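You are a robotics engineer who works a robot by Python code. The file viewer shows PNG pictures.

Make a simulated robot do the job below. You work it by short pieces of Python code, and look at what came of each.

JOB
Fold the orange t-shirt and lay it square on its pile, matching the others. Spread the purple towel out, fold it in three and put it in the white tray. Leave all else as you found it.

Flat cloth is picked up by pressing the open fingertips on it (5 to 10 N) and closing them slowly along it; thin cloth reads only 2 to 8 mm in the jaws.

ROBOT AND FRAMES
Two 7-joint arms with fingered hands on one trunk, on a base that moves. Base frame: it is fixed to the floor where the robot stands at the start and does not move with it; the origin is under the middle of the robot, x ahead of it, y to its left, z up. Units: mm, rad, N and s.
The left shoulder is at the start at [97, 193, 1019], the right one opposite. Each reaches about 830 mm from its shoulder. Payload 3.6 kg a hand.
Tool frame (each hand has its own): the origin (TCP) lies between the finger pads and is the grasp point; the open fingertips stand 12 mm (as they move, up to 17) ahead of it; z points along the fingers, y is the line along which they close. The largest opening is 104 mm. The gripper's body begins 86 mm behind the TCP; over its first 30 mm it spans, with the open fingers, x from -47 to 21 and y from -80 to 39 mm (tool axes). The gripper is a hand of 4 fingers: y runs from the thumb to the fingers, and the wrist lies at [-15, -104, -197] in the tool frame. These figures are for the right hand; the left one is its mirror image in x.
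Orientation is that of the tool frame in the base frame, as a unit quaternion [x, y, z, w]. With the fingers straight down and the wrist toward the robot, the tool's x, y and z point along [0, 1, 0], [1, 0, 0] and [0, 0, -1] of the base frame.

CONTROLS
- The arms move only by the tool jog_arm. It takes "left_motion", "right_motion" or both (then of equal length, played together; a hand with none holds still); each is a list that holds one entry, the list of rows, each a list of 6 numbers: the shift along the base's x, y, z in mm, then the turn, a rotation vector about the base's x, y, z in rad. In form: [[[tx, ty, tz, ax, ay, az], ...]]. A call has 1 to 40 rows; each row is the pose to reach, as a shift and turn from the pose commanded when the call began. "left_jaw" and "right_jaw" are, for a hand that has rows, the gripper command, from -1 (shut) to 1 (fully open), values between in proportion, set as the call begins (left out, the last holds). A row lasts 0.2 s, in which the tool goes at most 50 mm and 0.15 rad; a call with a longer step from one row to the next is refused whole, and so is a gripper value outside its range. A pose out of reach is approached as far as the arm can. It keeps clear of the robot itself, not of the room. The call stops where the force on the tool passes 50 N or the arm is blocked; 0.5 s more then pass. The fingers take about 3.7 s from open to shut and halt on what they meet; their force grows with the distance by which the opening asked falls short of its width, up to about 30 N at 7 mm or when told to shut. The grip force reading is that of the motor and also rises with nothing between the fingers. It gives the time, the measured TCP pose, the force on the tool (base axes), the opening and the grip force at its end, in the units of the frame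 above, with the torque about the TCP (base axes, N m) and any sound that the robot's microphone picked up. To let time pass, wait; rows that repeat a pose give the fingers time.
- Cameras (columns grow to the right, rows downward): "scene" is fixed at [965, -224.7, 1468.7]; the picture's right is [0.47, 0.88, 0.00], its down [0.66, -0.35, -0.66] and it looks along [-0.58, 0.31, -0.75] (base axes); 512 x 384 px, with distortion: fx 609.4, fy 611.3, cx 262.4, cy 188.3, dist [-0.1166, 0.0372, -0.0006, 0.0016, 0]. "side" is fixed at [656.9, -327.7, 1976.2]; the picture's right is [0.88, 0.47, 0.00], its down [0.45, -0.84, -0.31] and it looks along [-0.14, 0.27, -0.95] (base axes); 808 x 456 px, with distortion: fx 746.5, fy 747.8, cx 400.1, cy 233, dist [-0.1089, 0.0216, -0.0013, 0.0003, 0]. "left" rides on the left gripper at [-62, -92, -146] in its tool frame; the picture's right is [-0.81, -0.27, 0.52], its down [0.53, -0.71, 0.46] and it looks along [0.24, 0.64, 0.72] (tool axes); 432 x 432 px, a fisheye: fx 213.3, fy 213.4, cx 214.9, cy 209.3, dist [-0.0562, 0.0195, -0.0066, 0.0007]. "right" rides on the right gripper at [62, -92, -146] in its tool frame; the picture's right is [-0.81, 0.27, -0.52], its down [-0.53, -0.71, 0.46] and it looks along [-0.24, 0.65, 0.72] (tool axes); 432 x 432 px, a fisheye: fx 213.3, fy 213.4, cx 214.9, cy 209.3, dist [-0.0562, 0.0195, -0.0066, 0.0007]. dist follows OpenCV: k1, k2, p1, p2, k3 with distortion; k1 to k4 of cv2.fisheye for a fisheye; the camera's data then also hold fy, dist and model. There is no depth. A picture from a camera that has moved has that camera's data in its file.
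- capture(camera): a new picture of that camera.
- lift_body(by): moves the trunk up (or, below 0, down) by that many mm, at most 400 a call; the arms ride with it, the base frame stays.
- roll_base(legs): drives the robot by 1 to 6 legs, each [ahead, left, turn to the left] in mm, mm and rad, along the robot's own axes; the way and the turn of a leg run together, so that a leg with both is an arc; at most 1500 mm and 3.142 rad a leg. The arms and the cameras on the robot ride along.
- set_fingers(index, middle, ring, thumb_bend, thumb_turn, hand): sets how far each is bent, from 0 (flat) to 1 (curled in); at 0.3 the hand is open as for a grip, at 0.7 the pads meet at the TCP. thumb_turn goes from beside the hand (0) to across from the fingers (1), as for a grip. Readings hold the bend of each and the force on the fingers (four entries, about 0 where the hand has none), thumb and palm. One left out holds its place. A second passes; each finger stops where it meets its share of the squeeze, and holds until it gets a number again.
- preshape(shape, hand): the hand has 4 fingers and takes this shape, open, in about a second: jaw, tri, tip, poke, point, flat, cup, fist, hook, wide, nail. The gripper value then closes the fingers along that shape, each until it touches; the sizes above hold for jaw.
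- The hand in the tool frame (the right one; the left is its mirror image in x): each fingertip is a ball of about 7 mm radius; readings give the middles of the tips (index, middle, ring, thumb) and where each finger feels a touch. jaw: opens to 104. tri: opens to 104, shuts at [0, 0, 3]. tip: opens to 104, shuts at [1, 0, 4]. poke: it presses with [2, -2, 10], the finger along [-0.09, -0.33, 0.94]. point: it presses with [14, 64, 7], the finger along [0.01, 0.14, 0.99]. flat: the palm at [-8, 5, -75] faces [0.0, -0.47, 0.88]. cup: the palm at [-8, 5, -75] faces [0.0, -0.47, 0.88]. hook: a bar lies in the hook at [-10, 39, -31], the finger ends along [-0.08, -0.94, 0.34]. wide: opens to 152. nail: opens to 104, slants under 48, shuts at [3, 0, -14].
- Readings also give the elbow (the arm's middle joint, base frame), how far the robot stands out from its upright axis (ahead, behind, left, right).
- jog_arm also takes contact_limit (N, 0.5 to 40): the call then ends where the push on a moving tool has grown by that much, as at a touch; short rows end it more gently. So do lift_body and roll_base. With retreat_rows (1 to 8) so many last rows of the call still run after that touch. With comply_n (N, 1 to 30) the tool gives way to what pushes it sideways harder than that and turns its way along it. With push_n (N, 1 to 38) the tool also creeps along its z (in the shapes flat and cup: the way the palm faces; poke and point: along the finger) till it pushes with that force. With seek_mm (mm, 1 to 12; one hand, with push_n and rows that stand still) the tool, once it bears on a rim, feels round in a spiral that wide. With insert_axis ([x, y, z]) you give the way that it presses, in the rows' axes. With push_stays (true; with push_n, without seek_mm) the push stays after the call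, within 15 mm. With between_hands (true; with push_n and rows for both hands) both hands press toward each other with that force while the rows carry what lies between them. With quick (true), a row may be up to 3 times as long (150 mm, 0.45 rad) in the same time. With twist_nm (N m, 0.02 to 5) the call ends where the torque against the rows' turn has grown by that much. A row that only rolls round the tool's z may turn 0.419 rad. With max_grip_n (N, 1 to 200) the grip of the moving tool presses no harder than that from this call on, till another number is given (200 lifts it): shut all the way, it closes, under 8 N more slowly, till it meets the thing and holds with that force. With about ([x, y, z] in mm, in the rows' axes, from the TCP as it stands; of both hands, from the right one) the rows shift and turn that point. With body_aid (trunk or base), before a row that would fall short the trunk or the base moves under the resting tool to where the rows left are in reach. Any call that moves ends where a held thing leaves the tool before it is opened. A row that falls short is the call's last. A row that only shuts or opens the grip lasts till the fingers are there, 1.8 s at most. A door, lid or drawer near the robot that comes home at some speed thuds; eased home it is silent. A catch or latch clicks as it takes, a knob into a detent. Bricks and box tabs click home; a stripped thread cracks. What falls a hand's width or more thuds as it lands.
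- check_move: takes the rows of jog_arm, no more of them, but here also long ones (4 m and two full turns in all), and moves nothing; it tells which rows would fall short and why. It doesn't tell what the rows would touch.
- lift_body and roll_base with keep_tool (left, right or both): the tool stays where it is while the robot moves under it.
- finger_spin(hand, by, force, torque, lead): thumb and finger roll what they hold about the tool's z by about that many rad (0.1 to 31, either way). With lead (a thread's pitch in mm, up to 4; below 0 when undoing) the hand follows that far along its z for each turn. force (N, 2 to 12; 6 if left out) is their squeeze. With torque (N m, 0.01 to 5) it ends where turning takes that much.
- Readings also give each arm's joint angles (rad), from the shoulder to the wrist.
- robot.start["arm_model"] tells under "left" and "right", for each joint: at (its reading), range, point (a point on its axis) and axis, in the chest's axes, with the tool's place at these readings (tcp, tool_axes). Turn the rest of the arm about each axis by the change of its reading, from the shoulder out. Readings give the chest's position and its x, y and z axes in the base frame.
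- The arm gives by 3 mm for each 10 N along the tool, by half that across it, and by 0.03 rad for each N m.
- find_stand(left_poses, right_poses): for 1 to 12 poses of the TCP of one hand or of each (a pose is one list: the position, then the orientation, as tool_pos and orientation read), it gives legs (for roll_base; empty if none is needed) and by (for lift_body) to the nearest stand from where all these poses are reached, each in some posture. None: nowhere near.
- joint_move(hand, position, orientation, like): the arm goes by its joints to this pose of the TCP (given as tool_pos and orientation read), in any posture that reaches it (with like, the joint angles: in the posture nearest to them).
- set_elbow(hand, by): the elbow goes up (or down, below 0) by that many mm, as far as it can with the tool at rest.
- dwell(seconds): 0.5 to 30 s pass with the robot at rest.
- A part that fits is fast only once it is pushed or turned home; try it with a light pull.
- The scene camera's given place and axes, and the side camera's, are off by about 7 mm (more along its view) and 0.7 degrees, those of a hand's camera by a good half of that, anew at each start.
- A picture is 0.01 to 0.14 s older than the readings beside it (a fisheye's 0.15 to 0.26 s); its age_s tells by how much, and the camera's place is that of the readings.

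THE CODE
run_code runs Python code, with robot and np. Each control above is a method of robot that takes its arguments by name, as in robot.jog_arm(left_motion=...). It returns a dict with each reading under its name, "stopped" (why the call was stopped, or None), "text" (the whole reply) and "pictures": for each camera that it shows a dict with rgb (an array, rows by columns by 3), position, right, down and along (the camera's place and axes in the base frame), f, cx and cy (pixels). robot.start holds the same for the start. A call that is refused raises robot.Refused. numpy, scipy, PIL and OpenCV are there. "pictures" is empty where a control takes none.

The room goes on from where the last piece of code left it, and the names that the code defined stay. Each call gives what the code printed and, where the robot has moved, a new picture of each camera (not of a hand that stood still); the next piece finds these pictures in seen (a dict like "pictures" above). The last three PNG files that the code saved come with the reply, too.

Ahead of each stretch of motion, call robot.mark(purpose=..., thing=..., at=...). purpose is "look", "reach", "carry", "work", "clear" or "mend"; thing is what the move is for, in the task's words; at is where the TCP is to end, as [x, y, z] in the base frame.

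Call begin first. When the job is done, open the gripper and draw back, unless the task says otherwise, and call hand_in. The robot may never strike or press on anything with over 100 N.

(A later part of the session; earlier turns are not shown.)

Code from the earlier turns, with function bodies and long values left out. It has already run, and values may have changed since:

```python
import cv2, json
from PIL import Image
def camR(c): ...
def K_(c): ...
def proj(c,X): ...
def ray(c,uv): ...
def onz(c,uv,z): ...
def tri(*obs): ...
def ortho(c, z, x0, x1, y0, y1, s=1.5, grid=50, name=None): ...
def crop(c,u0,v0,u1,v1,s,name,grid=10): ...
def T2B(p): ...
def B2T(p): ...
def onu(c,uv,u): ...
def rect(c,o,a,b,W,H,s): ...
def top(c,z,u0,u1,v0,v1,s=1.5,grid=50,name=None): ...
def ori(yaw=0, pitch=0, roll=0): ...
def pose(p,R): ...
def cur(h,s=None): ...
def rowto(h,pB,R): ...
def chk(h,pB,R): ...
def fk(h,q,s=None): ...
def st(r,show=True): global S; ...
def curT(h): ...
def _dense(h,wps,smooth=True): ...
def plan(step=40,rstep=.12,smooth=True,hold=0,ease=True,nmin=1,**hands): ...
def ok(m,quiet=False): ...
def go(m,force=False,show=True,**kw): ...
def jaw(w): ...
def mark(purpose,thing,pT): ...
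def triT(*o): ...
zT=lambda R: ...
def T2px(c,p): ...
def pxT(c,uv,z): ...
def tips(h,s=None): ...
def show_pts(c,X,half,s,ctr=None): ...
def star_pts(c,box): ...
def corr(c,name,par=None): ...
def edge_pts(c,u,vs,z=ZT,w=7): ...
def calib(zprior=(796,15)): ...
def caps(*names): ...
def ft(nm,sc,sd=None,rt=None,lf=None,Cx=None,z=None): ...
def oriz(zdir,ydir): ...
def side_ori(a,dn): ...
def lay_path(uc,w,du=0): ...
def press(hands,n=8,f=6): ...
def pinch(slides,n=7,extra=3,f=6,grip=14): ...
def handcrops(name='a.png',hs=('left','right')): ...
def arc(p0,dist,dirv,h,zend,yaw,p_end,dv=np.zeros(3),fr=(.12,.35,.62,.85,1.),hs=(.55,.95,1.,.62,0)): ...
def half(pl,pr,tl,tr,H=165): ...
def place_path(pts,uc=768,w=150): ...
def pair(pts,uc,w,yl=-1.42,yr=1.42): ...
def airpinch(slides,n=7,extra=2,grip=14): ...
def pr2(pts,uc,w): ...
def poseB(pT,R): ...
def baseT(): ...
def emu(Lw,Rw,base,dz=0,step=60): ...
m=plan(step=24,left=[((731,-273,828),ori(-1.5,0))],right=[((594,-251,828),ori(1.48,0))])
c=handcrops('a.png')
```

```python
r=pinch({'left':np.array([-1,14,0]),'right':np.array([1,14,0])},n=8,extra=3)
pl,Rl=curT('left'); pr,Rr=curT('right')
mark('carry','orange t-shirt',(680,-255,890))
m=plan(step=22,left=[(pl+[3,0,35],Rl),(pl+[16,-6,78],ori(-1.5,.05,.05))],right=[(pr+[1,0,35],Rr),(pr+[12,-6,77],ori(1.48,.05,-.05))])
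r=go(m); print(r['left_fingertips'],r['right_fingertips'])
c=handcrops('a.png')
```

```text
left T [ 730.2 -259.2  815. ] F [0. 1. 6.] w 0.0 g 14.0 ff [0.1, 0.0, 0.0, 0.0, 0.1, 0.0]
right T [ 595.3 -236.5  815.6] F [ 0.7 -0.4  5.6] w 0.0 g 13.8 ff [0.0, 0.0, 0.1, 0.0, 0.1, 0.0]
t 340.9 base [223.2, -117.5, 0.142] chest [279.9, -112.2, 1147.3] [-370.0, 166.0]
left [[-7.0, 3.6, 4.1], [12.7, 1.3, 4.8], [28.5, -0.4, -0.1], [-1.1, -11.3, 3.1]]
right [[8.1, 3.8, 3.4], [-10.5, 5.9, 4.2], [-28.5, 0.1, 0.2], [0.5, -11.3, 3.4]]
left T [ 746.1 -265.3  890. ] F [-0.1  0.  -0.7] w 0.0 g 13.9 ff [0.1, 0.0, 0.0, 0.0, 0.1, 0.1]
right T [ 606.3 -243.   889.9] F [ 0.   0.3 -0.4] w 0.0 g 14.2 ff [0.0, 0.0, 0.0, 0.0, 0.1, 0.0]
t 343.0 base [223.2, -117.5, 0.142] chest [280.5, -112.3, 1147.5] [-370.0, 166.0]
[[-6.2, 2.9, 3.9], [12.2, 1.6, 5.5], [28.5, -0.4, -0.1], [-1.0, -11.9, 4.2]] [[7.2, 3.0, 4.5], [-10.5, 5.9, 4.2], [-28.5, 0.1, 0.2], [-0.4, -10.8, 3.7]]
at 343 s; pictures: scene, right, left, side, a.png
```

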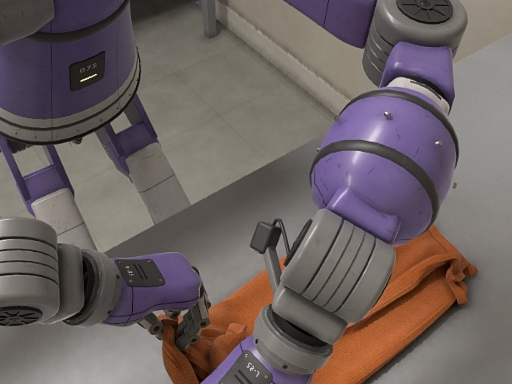

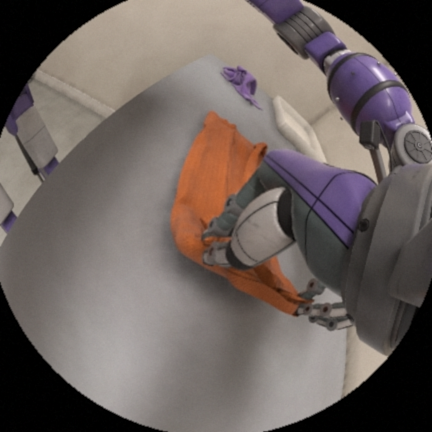

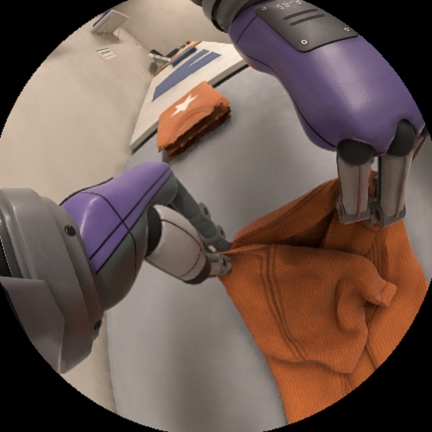

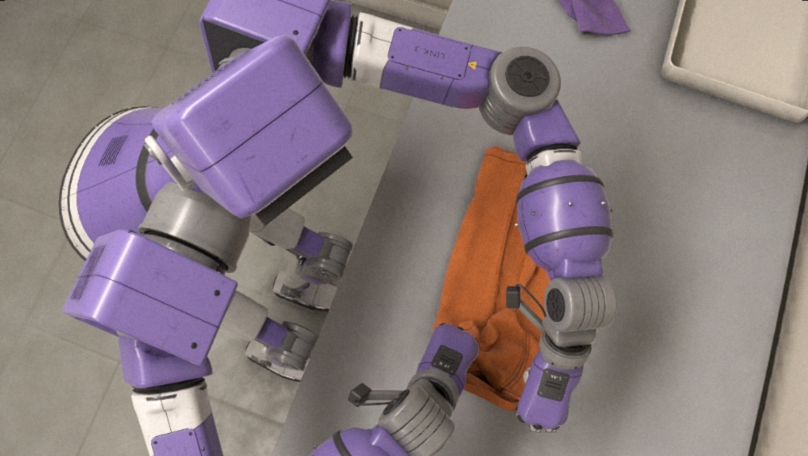

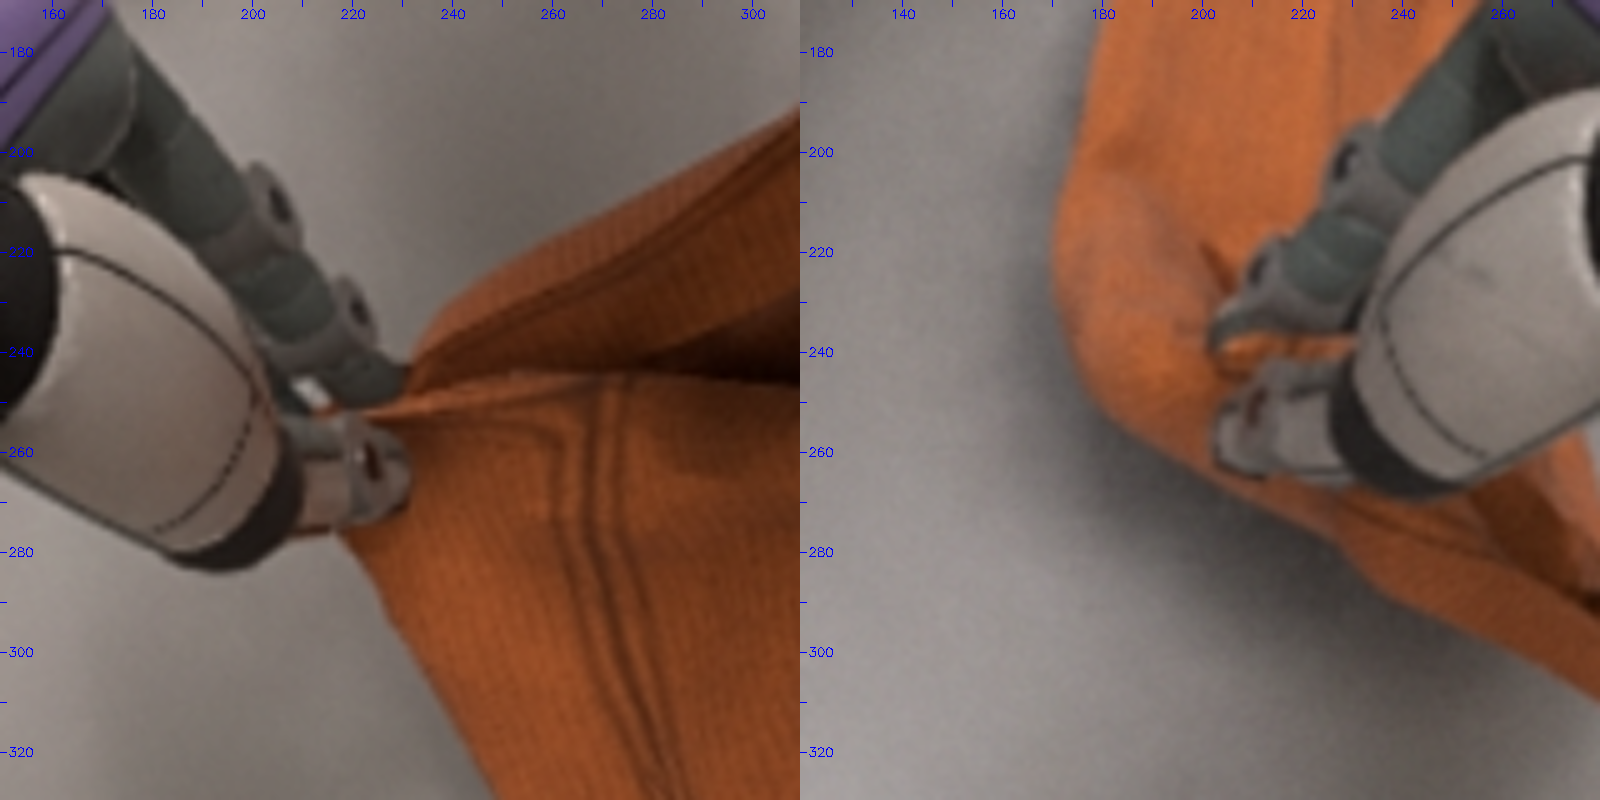

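```python
def sp(um,v,z,pl_=.3,pr_=.1,rl=.25,w=140,dv=22):
    return (np.array((um+w/2,v-dv/2,z)),ori(-1.47,pl_,rl)),(np.array((um-w/2,v+dv/2,z)),ori(1.5,pr_,-rl))
def spath(L,**k):
    W=[sp(*a) for a in L]; return plan(left=[w[0] for w in W],right=[w[1] for w in W],**k)
mark('carry','orange t-shirt',(782,-600,975))
m=spath([(725,-270,945,.15,.1,.15),(782,-305,975,.25,.15,.25)],step=25); r=go(m)
r=st(robot.roll_base(legs=[[2,-270,0]])); print(baseT()); print(r['left_fingertips'],r['right_fingertips'])
c=caps()
top(c['side'],808,600,950,-400,0,2.2,50,'a.png')
Image.fromarray(np.hstack([cv2.resize(c[h]['rgb'],None,fx=1.8,fy=1.8,interpolation=cv2.INTER_CUBIC) for h in ('left','right')])).save('c.png')
```

```text
left T [ 852.4 -315.8  975.4] F [-0.4  0.3 -0.5] w 0.0 g 13.3 ff [0.1, 0.0, 0.1, 0.1, 0.0, 0.0]
right T [ 712.7 -293.9  974.4] F [ 0.1  0.5 -0.4] w 0.0 g 14.2 ff [0.1, 0.0, 0.1, 0.0, 0.1, 0.0]
t 344.9 base [223.2, -117.5, 0.142] chest [280.4, -112.3, 1148.2] [-370.0, 166.0]
left T [ 851.  -585.3  975.2] F [-0.3  0.1 -0.7] w 0.0 g 14.3 ff [0.0, 0.0, 0.0, 0.1, 0.0, 0.0]
right T [ 711.8 -561.6  974.2] F [-0.3  0.1 -0.6] w 0.0 g 14.0 ff [0.0, 0.1, 0.0, 0.1, 0.1, 0.1]
t 348.0 base [260.4, -381.1, 0.132] chest [318.2, -372.3, 1148.2] [-371.0, 165.0]
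[ 204.67236442 -413.70834321    0.        ]
[[-6.2, 2.9, 3.9], [12.2, 1.6, 5.5], [28.5, -0.4, -0.1], [-1.6, -10.7, 3.3]] [[7.2, 3.0, 4.5], [-10.5, 5.9, 4.2], [-28.5, 0.1, 0.2], [-0.4, -10.8, 3.7]]
at 348 s; pictures: scene, right, left, side, a.png, c.png
```

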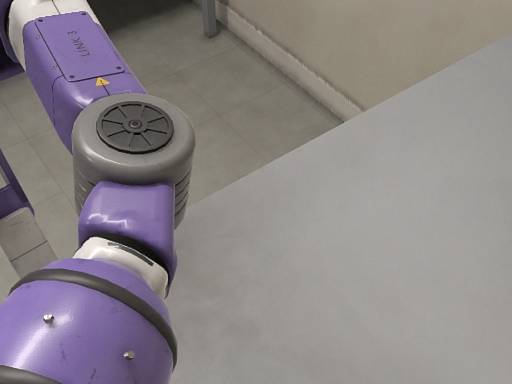

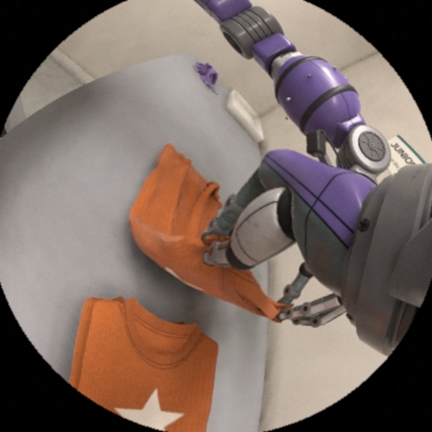

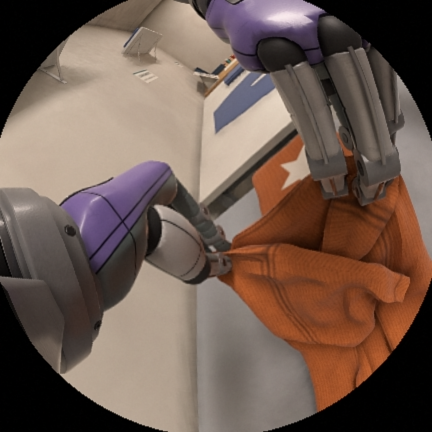

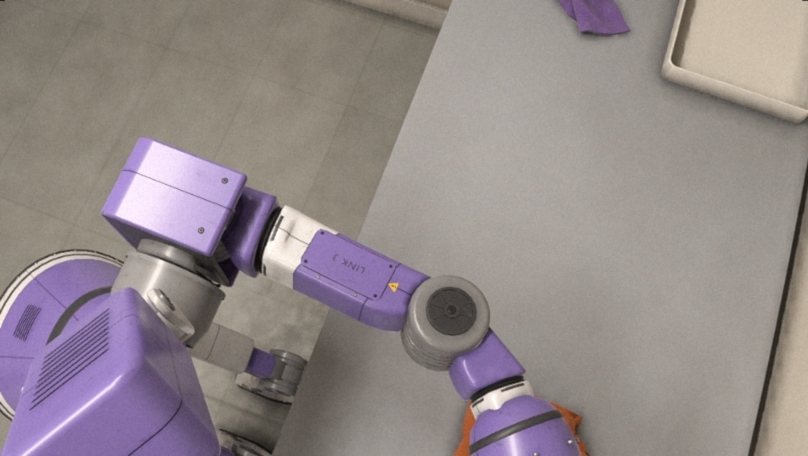

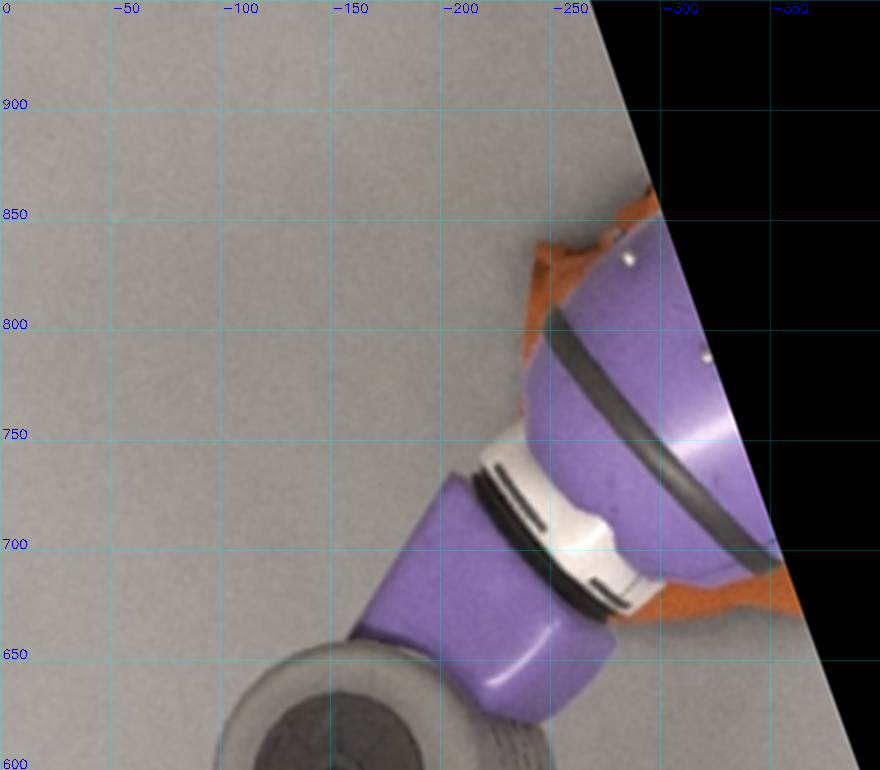

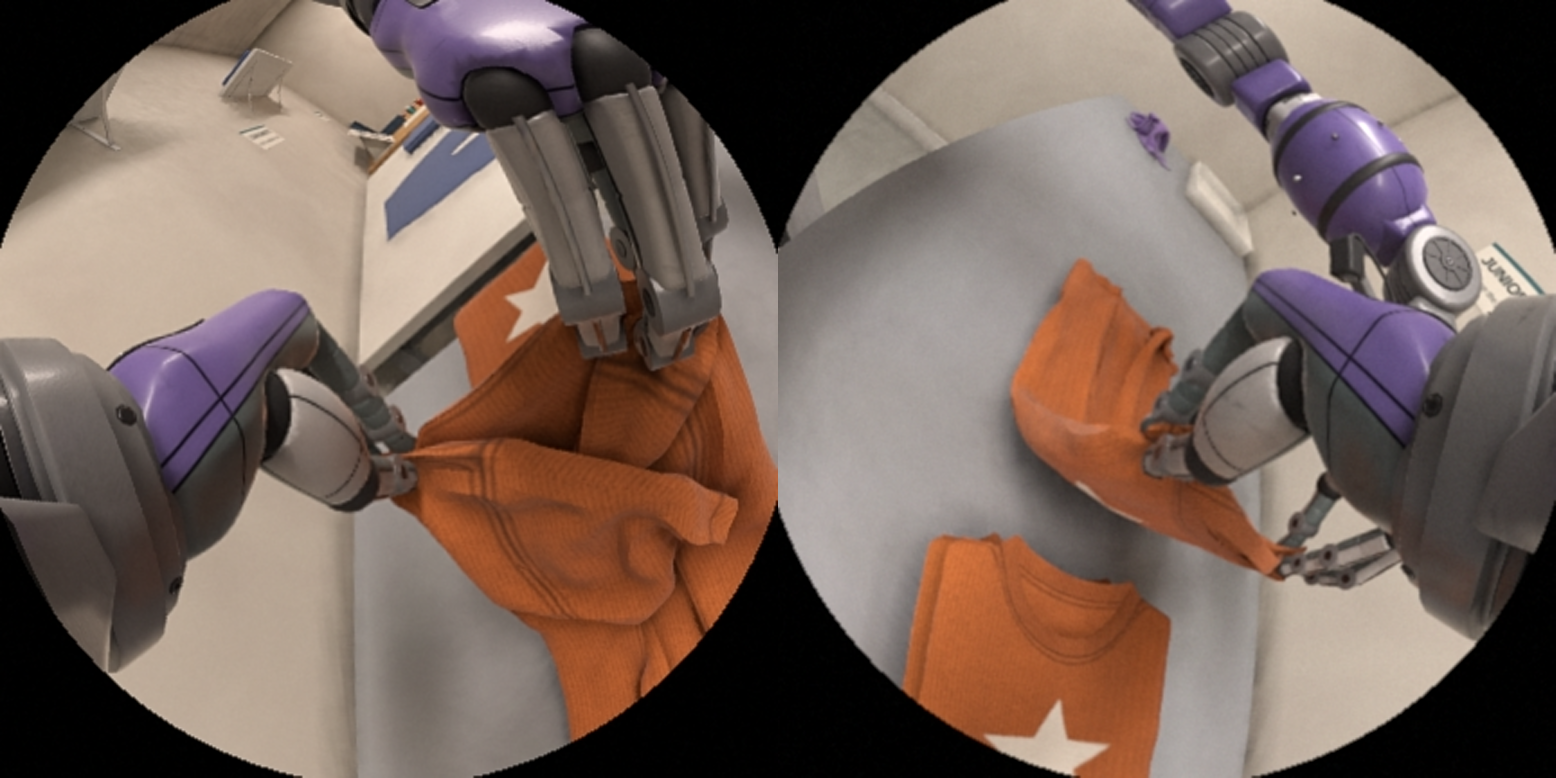

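```python
top(c['right'],860,620,900,-800,-560,3.5,20,'b.png')
mark('carry','orange t-shirt',(778,-870,1045))
m=spath([(780,-612,1045,.3,.1,.25)],step=25); r=go(m)
r=st(robot.roll_base(legs=[[1,-255,0.004]])); print(baseT()); print(r['left_fingertips'],r['right_fingertips'])
c=caps('left','right')
top(c['right'],865,620,920,-900,-480,2.6,20,'a.png')
Image.fromarray(np.hstack([cv2.resize(c[h]['rgb'],None,fx=1.8,fy=1.8,interpolation=cv2.INTER_CUBIC) for h in ('left','right')])).save('c.png')
```

```text
left T [ 849.5 -624.  1045.1] F [-0.4  0.2 -0.7] w 0.0 g 14.0 ff [0.0, 0.0, 0.1, 0.0, 0.1, 0.0]
right T [ 710.  -602.  1044.8] F [ 0.   0.3 -0.7] w 0.0 g 14.2 ff [0.0, 0.0, 0.0, 0.1, 0.0, 0.1]
t 349.4 base [260.5, -381.3, 0.132] chest [318.5, -372.8, 1148.1] [-371.0, 165.0]
left T [ 849.5 -877.1 1045. ] F [-0.1  0.1 -0.3] w 0.0 g 14.1 ff [0.0, 0.0, 0.0, 0.0, 0.0, 0.0]
right T [ 709.7 -855.4 1045.1] F [ 0.2  0.5 -0.8] w 0.0 g 13.4 ff [0.0, 0.1, 0.0, 0.0, 0.0, 0.0]
t 352.4 base [295.2, -631.9, 0.133] chest [353.2, -625.7, 1148.1] [-371.0, 165.0]
[ 204.13446794 -666.91061545    0.        ]
[[-6.2, 2.9, 3.9], [12.2, 1.6, 5.5], [28.5, -0.4, -0.1], [-1.6, -10.7, 3.3]] [[7.2, 3.0, 4.5], [-10.5, 5.9, 4.2], [-28.5, 0.1, 0.2], [-0.4, -10.8, 3.7]]
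at 353 s; pictures: scene, right, left, side, b.png, a.png, c.png
```

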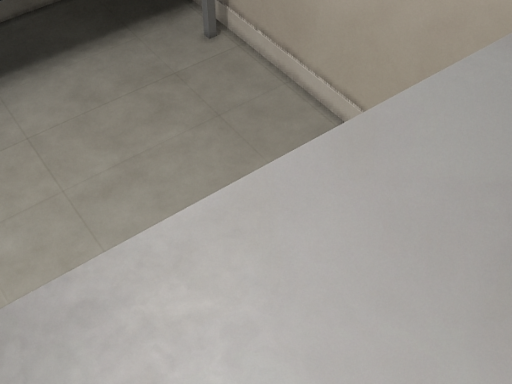

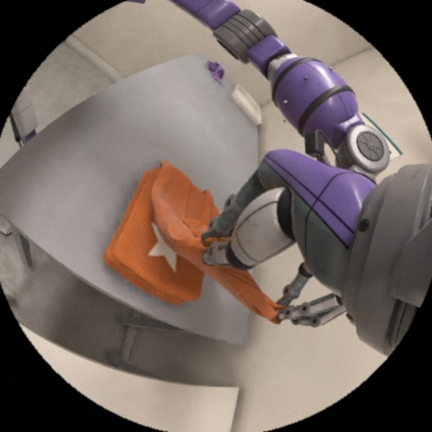

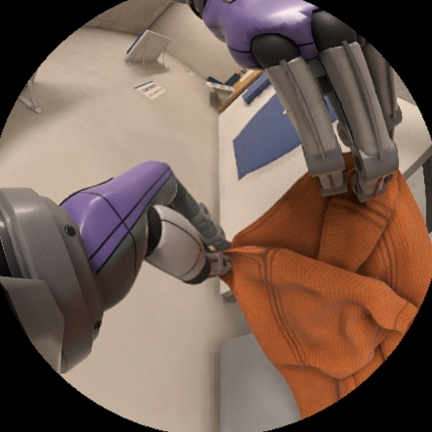

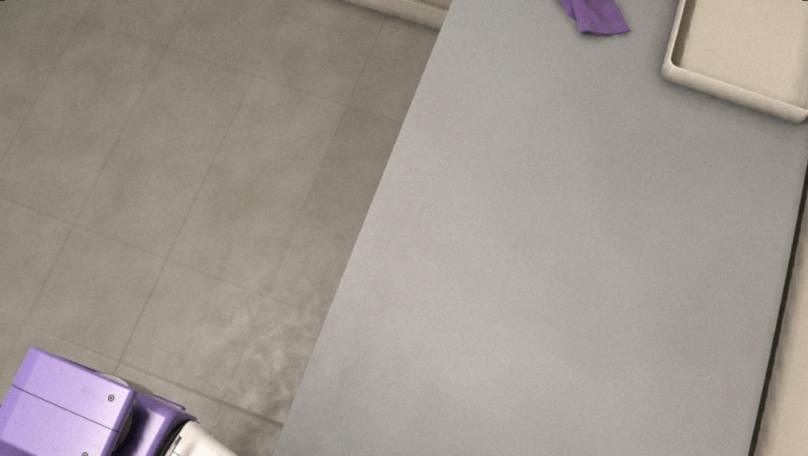

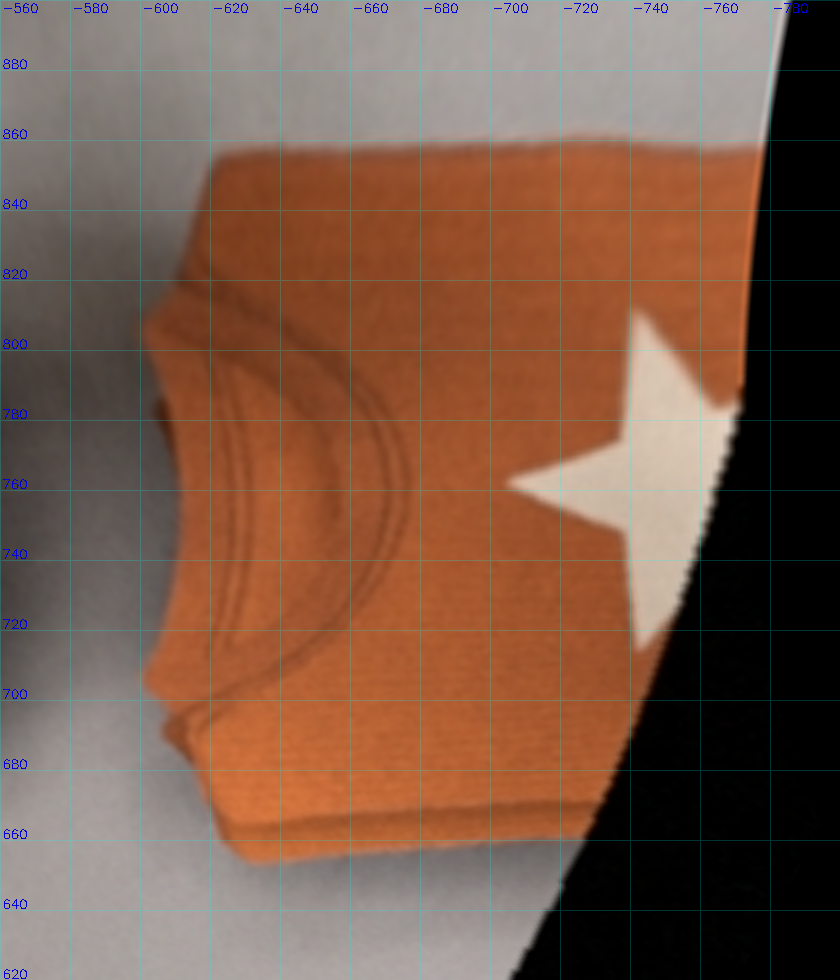

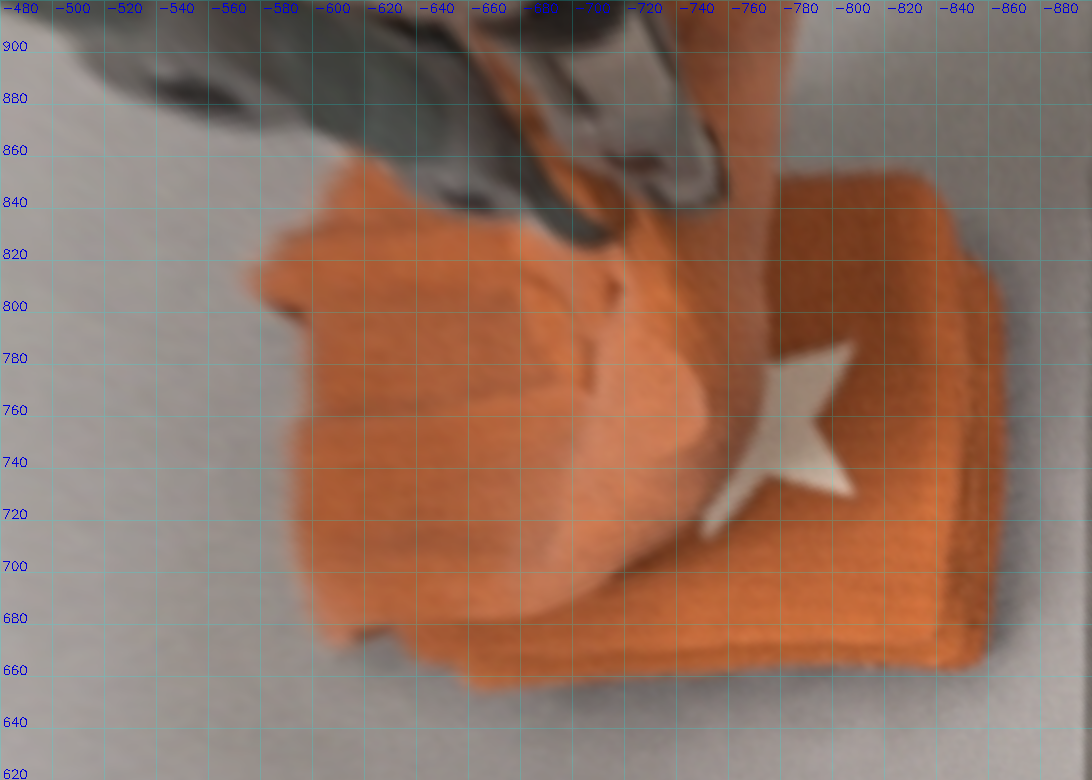

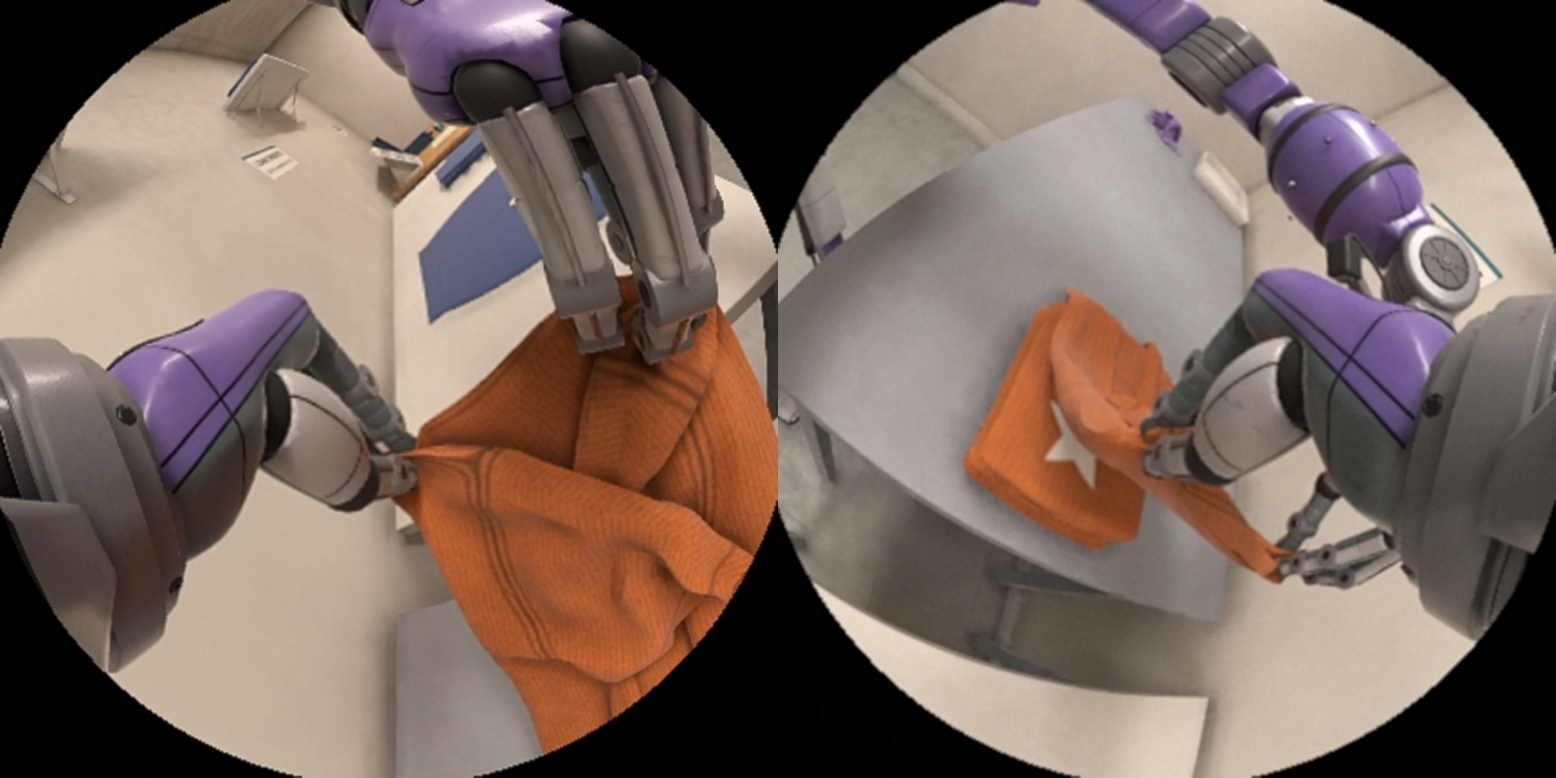

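```python
mark('carry','orange t-shirt',(768,-925,1045))
m=spath([(768,-925,1045,.42,0,.28)],step=16); r=go(m)
c=caps('left','right')
top(c['right'],868,620,920,-900,-480,2.6,20,'a.png')
crop(c['right'],90,130,250,300,6,'b.png')
Image.fromarray(np.hstack([cv2.resize(c[h]['rgb'],None,fx=1.8,fy=1.8,interpolation=cv2.INTER_CUBIC) for h in ('left','right')])).save('c.png')
```

```text
left T [ 837.6 -937.3 1044.9] F [-0.3  0.3 -0.1] w 0.0 g 14.0 ff [0.0, 0.1, 0.0, 0.1, 0.0, 0.0]
right T [ 698.3 -915.4 1044.7] F [-0.   0.4 -0.8] w 0.0 g 14.3 ff [0.0, 0.1, 0.0, 0.1, 0.0, 0.0]
t 354.3 base [295.3, -632.2, 0.133] chest [353.4, -626.6, 1147.9] [-371.0, 165.0]
at 355 s; pictures: scene, right, left, side, a.png, b.png, c.png
```

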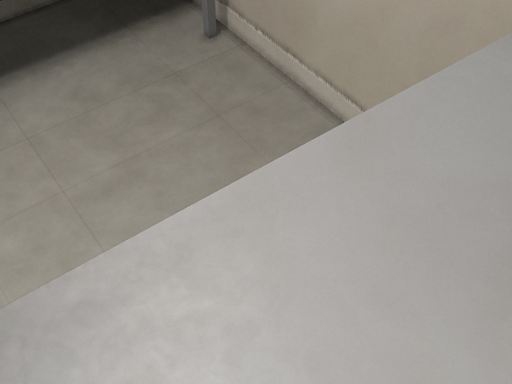

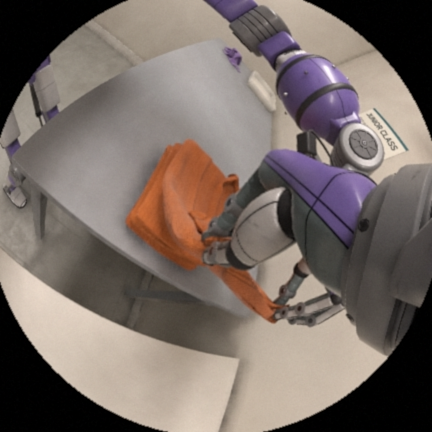

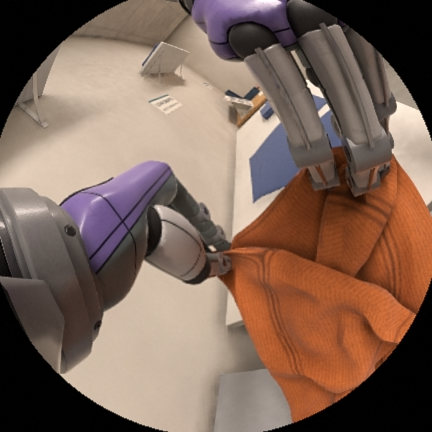

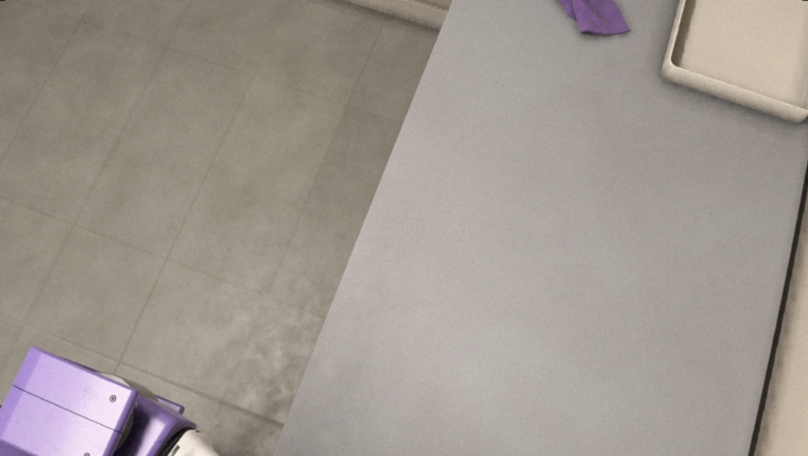

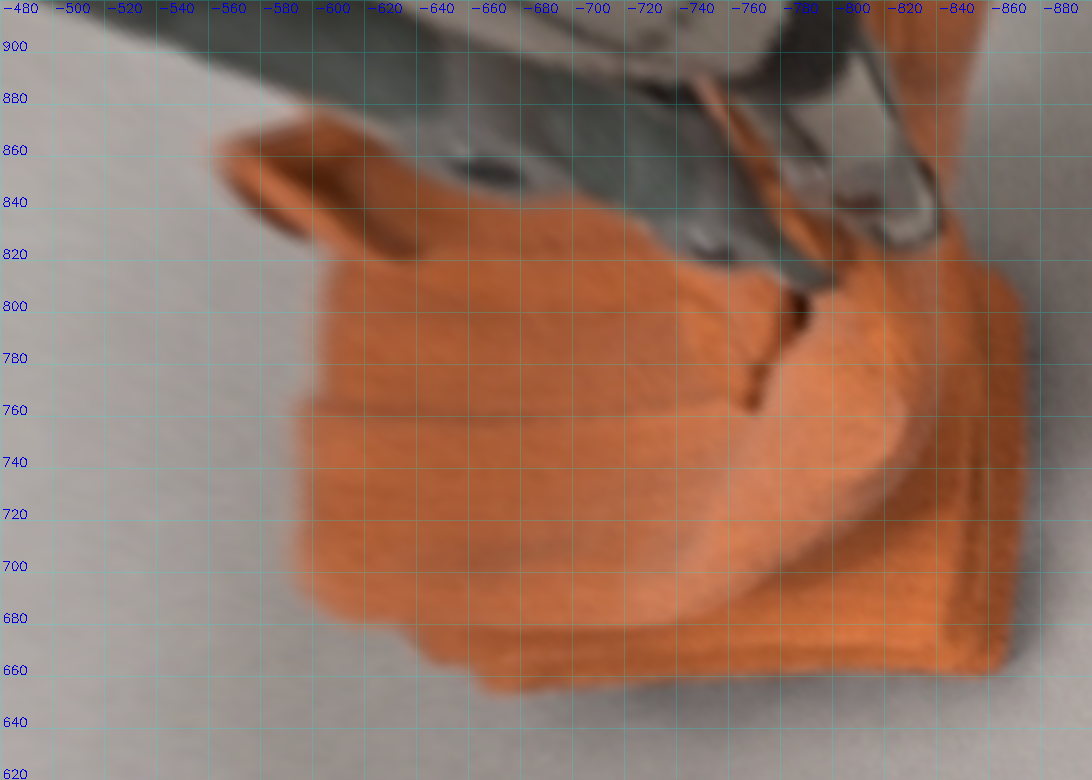

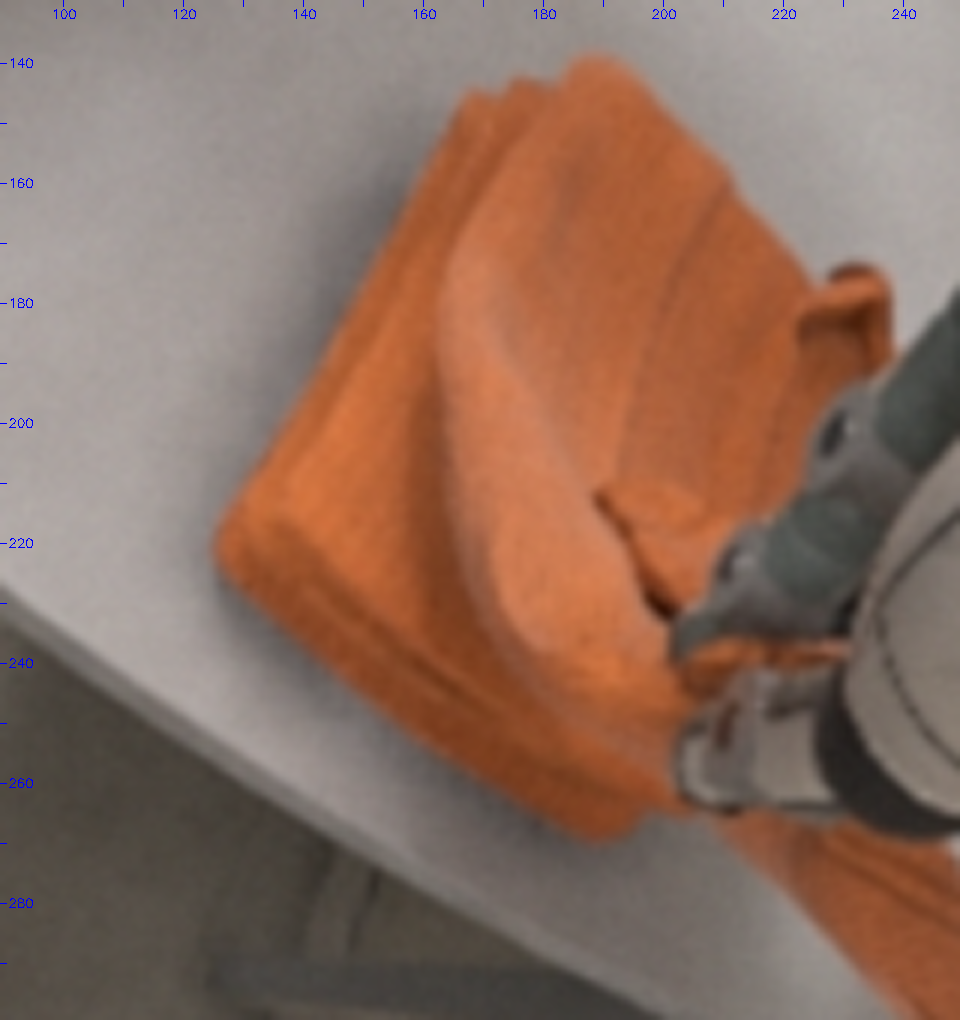

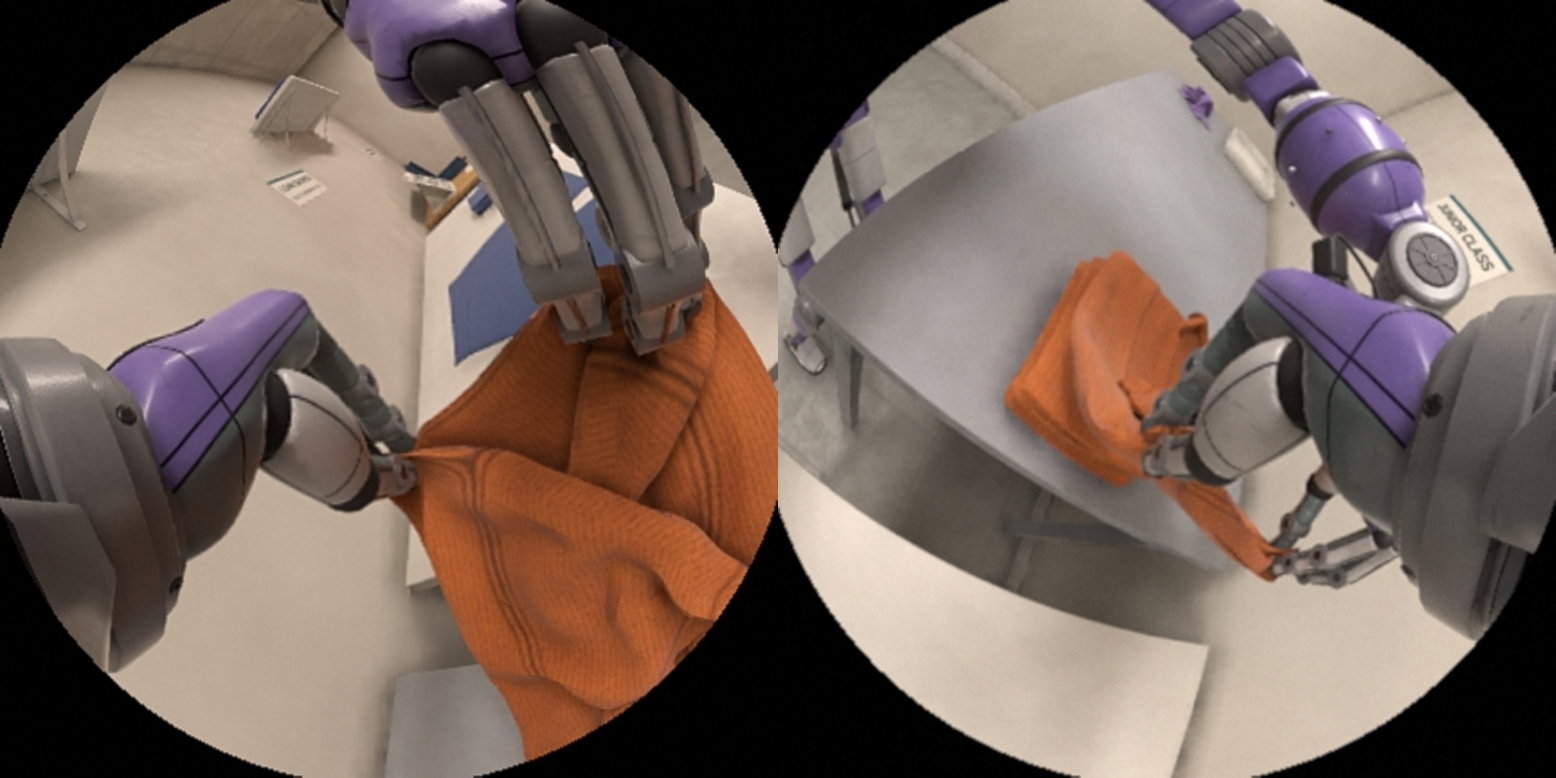

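```python
mark('work','orange t-shirt',(765,-690,970))
m=spath([(758,-944,1045,.45,0,.28)],step=12); r=go(m,show=False)
m=spath([(764,-880,1056,.4,-.05,.25),(767,-815,1060,.4,-.1,.22),(767,-748,1034,.4,-.2,.2),(766,-695,972,.42,-.3,.16)],step=24); r=go(m)
c=caps('left','right')
top(c['right'],880,620,920,-900,-540,2.8,20,'a.png')
Image.fromarray(np.hstack([cv2.resize(c[h]['rgb'],None,fx=1.8,fy=1.8,interpolation=cv2.INTER_CUBIC) for h in ('left','right')])).save('c.png')
```

```text
left T [ 836.  -705.9  971.3] F [ 0.2 -0.   0. ] w 0.0 g 13.7 ff [0.0, 0.0, 0.0, 0.0, 0.0, 0.0]
right T [ 695.9 -683.1  972.3] F [-0.3  0.3 -0.4] w 0.0 g 13.7 ff [0.0, 0.0, 0.0, 0.0, 0.0, 0.1]
t 358.9 base [295.2, -632.2, 0.133] chest [353.2, -626.6, 1148.3] [-371.0, 165.0]
at 359 s; pictures: scene, right, left, side, a.png, c.png
```

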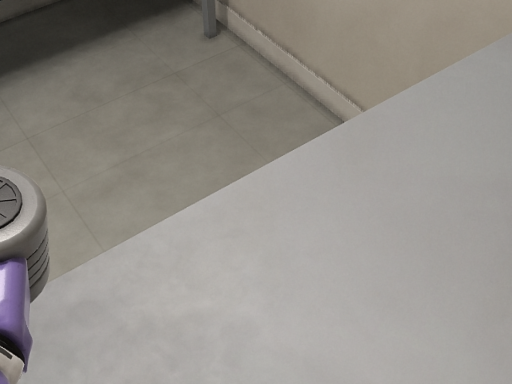

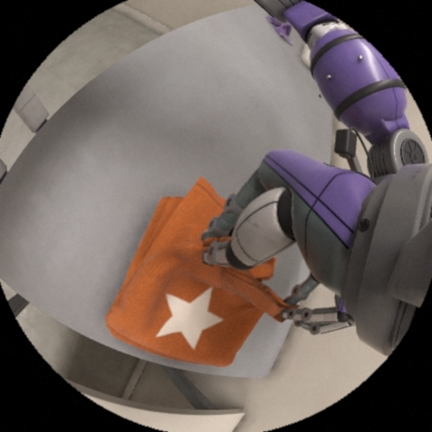

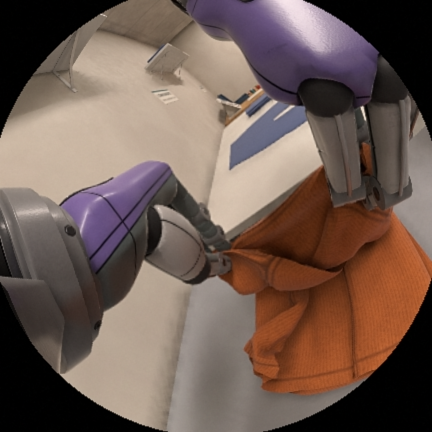

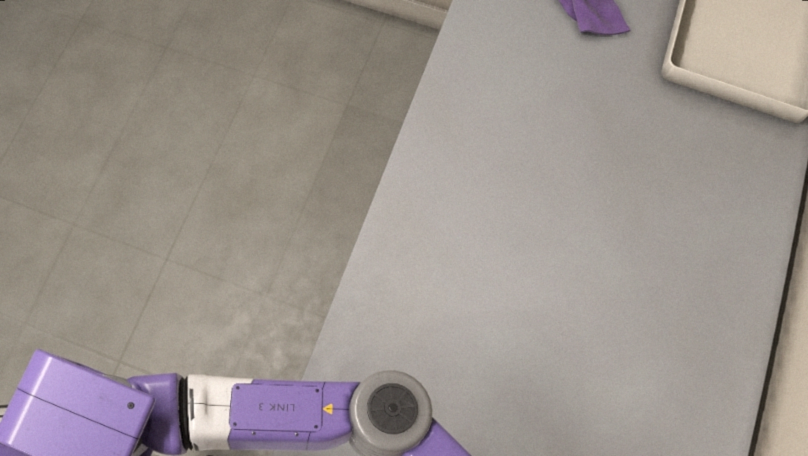

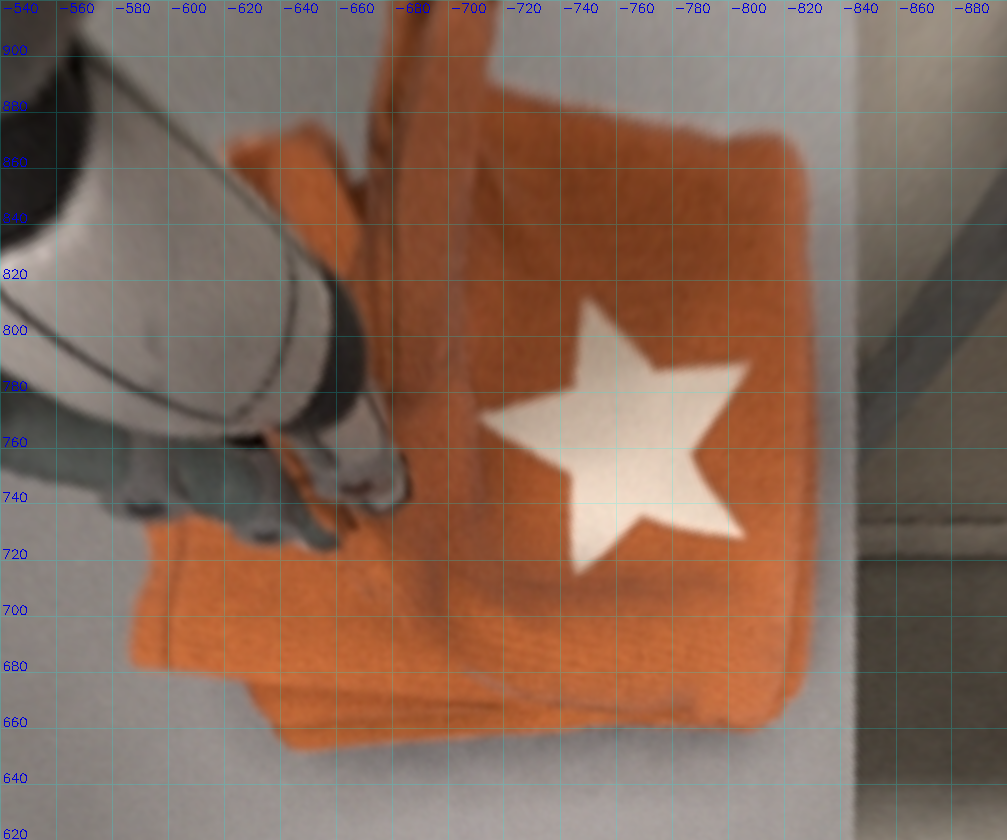

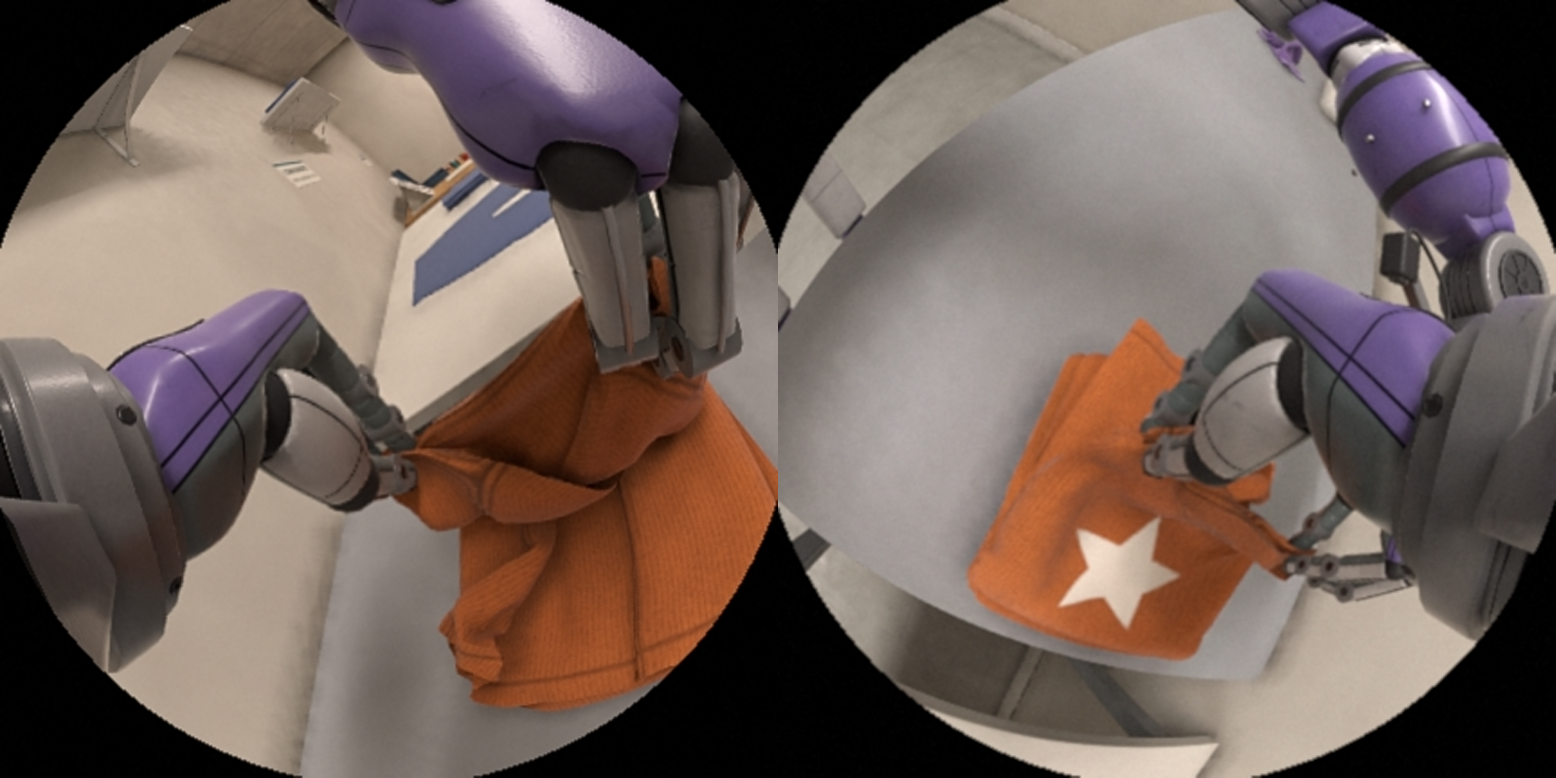

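```python
print(B2T(c['left']['position']),B2T(c['right']['position']))
top(c['left'],866,620,920,-740,-520,3.2,20,'a.png')
top(c['right'],862,620,920,-900,-540,2.8,20,'b.png')
```

```text
[ 736.90554515 -574.95703579 1059.12768246] [ 610.13959366 -728.18037781 1126.87530132]
at 359 s; pictures: a.png, b.png
```

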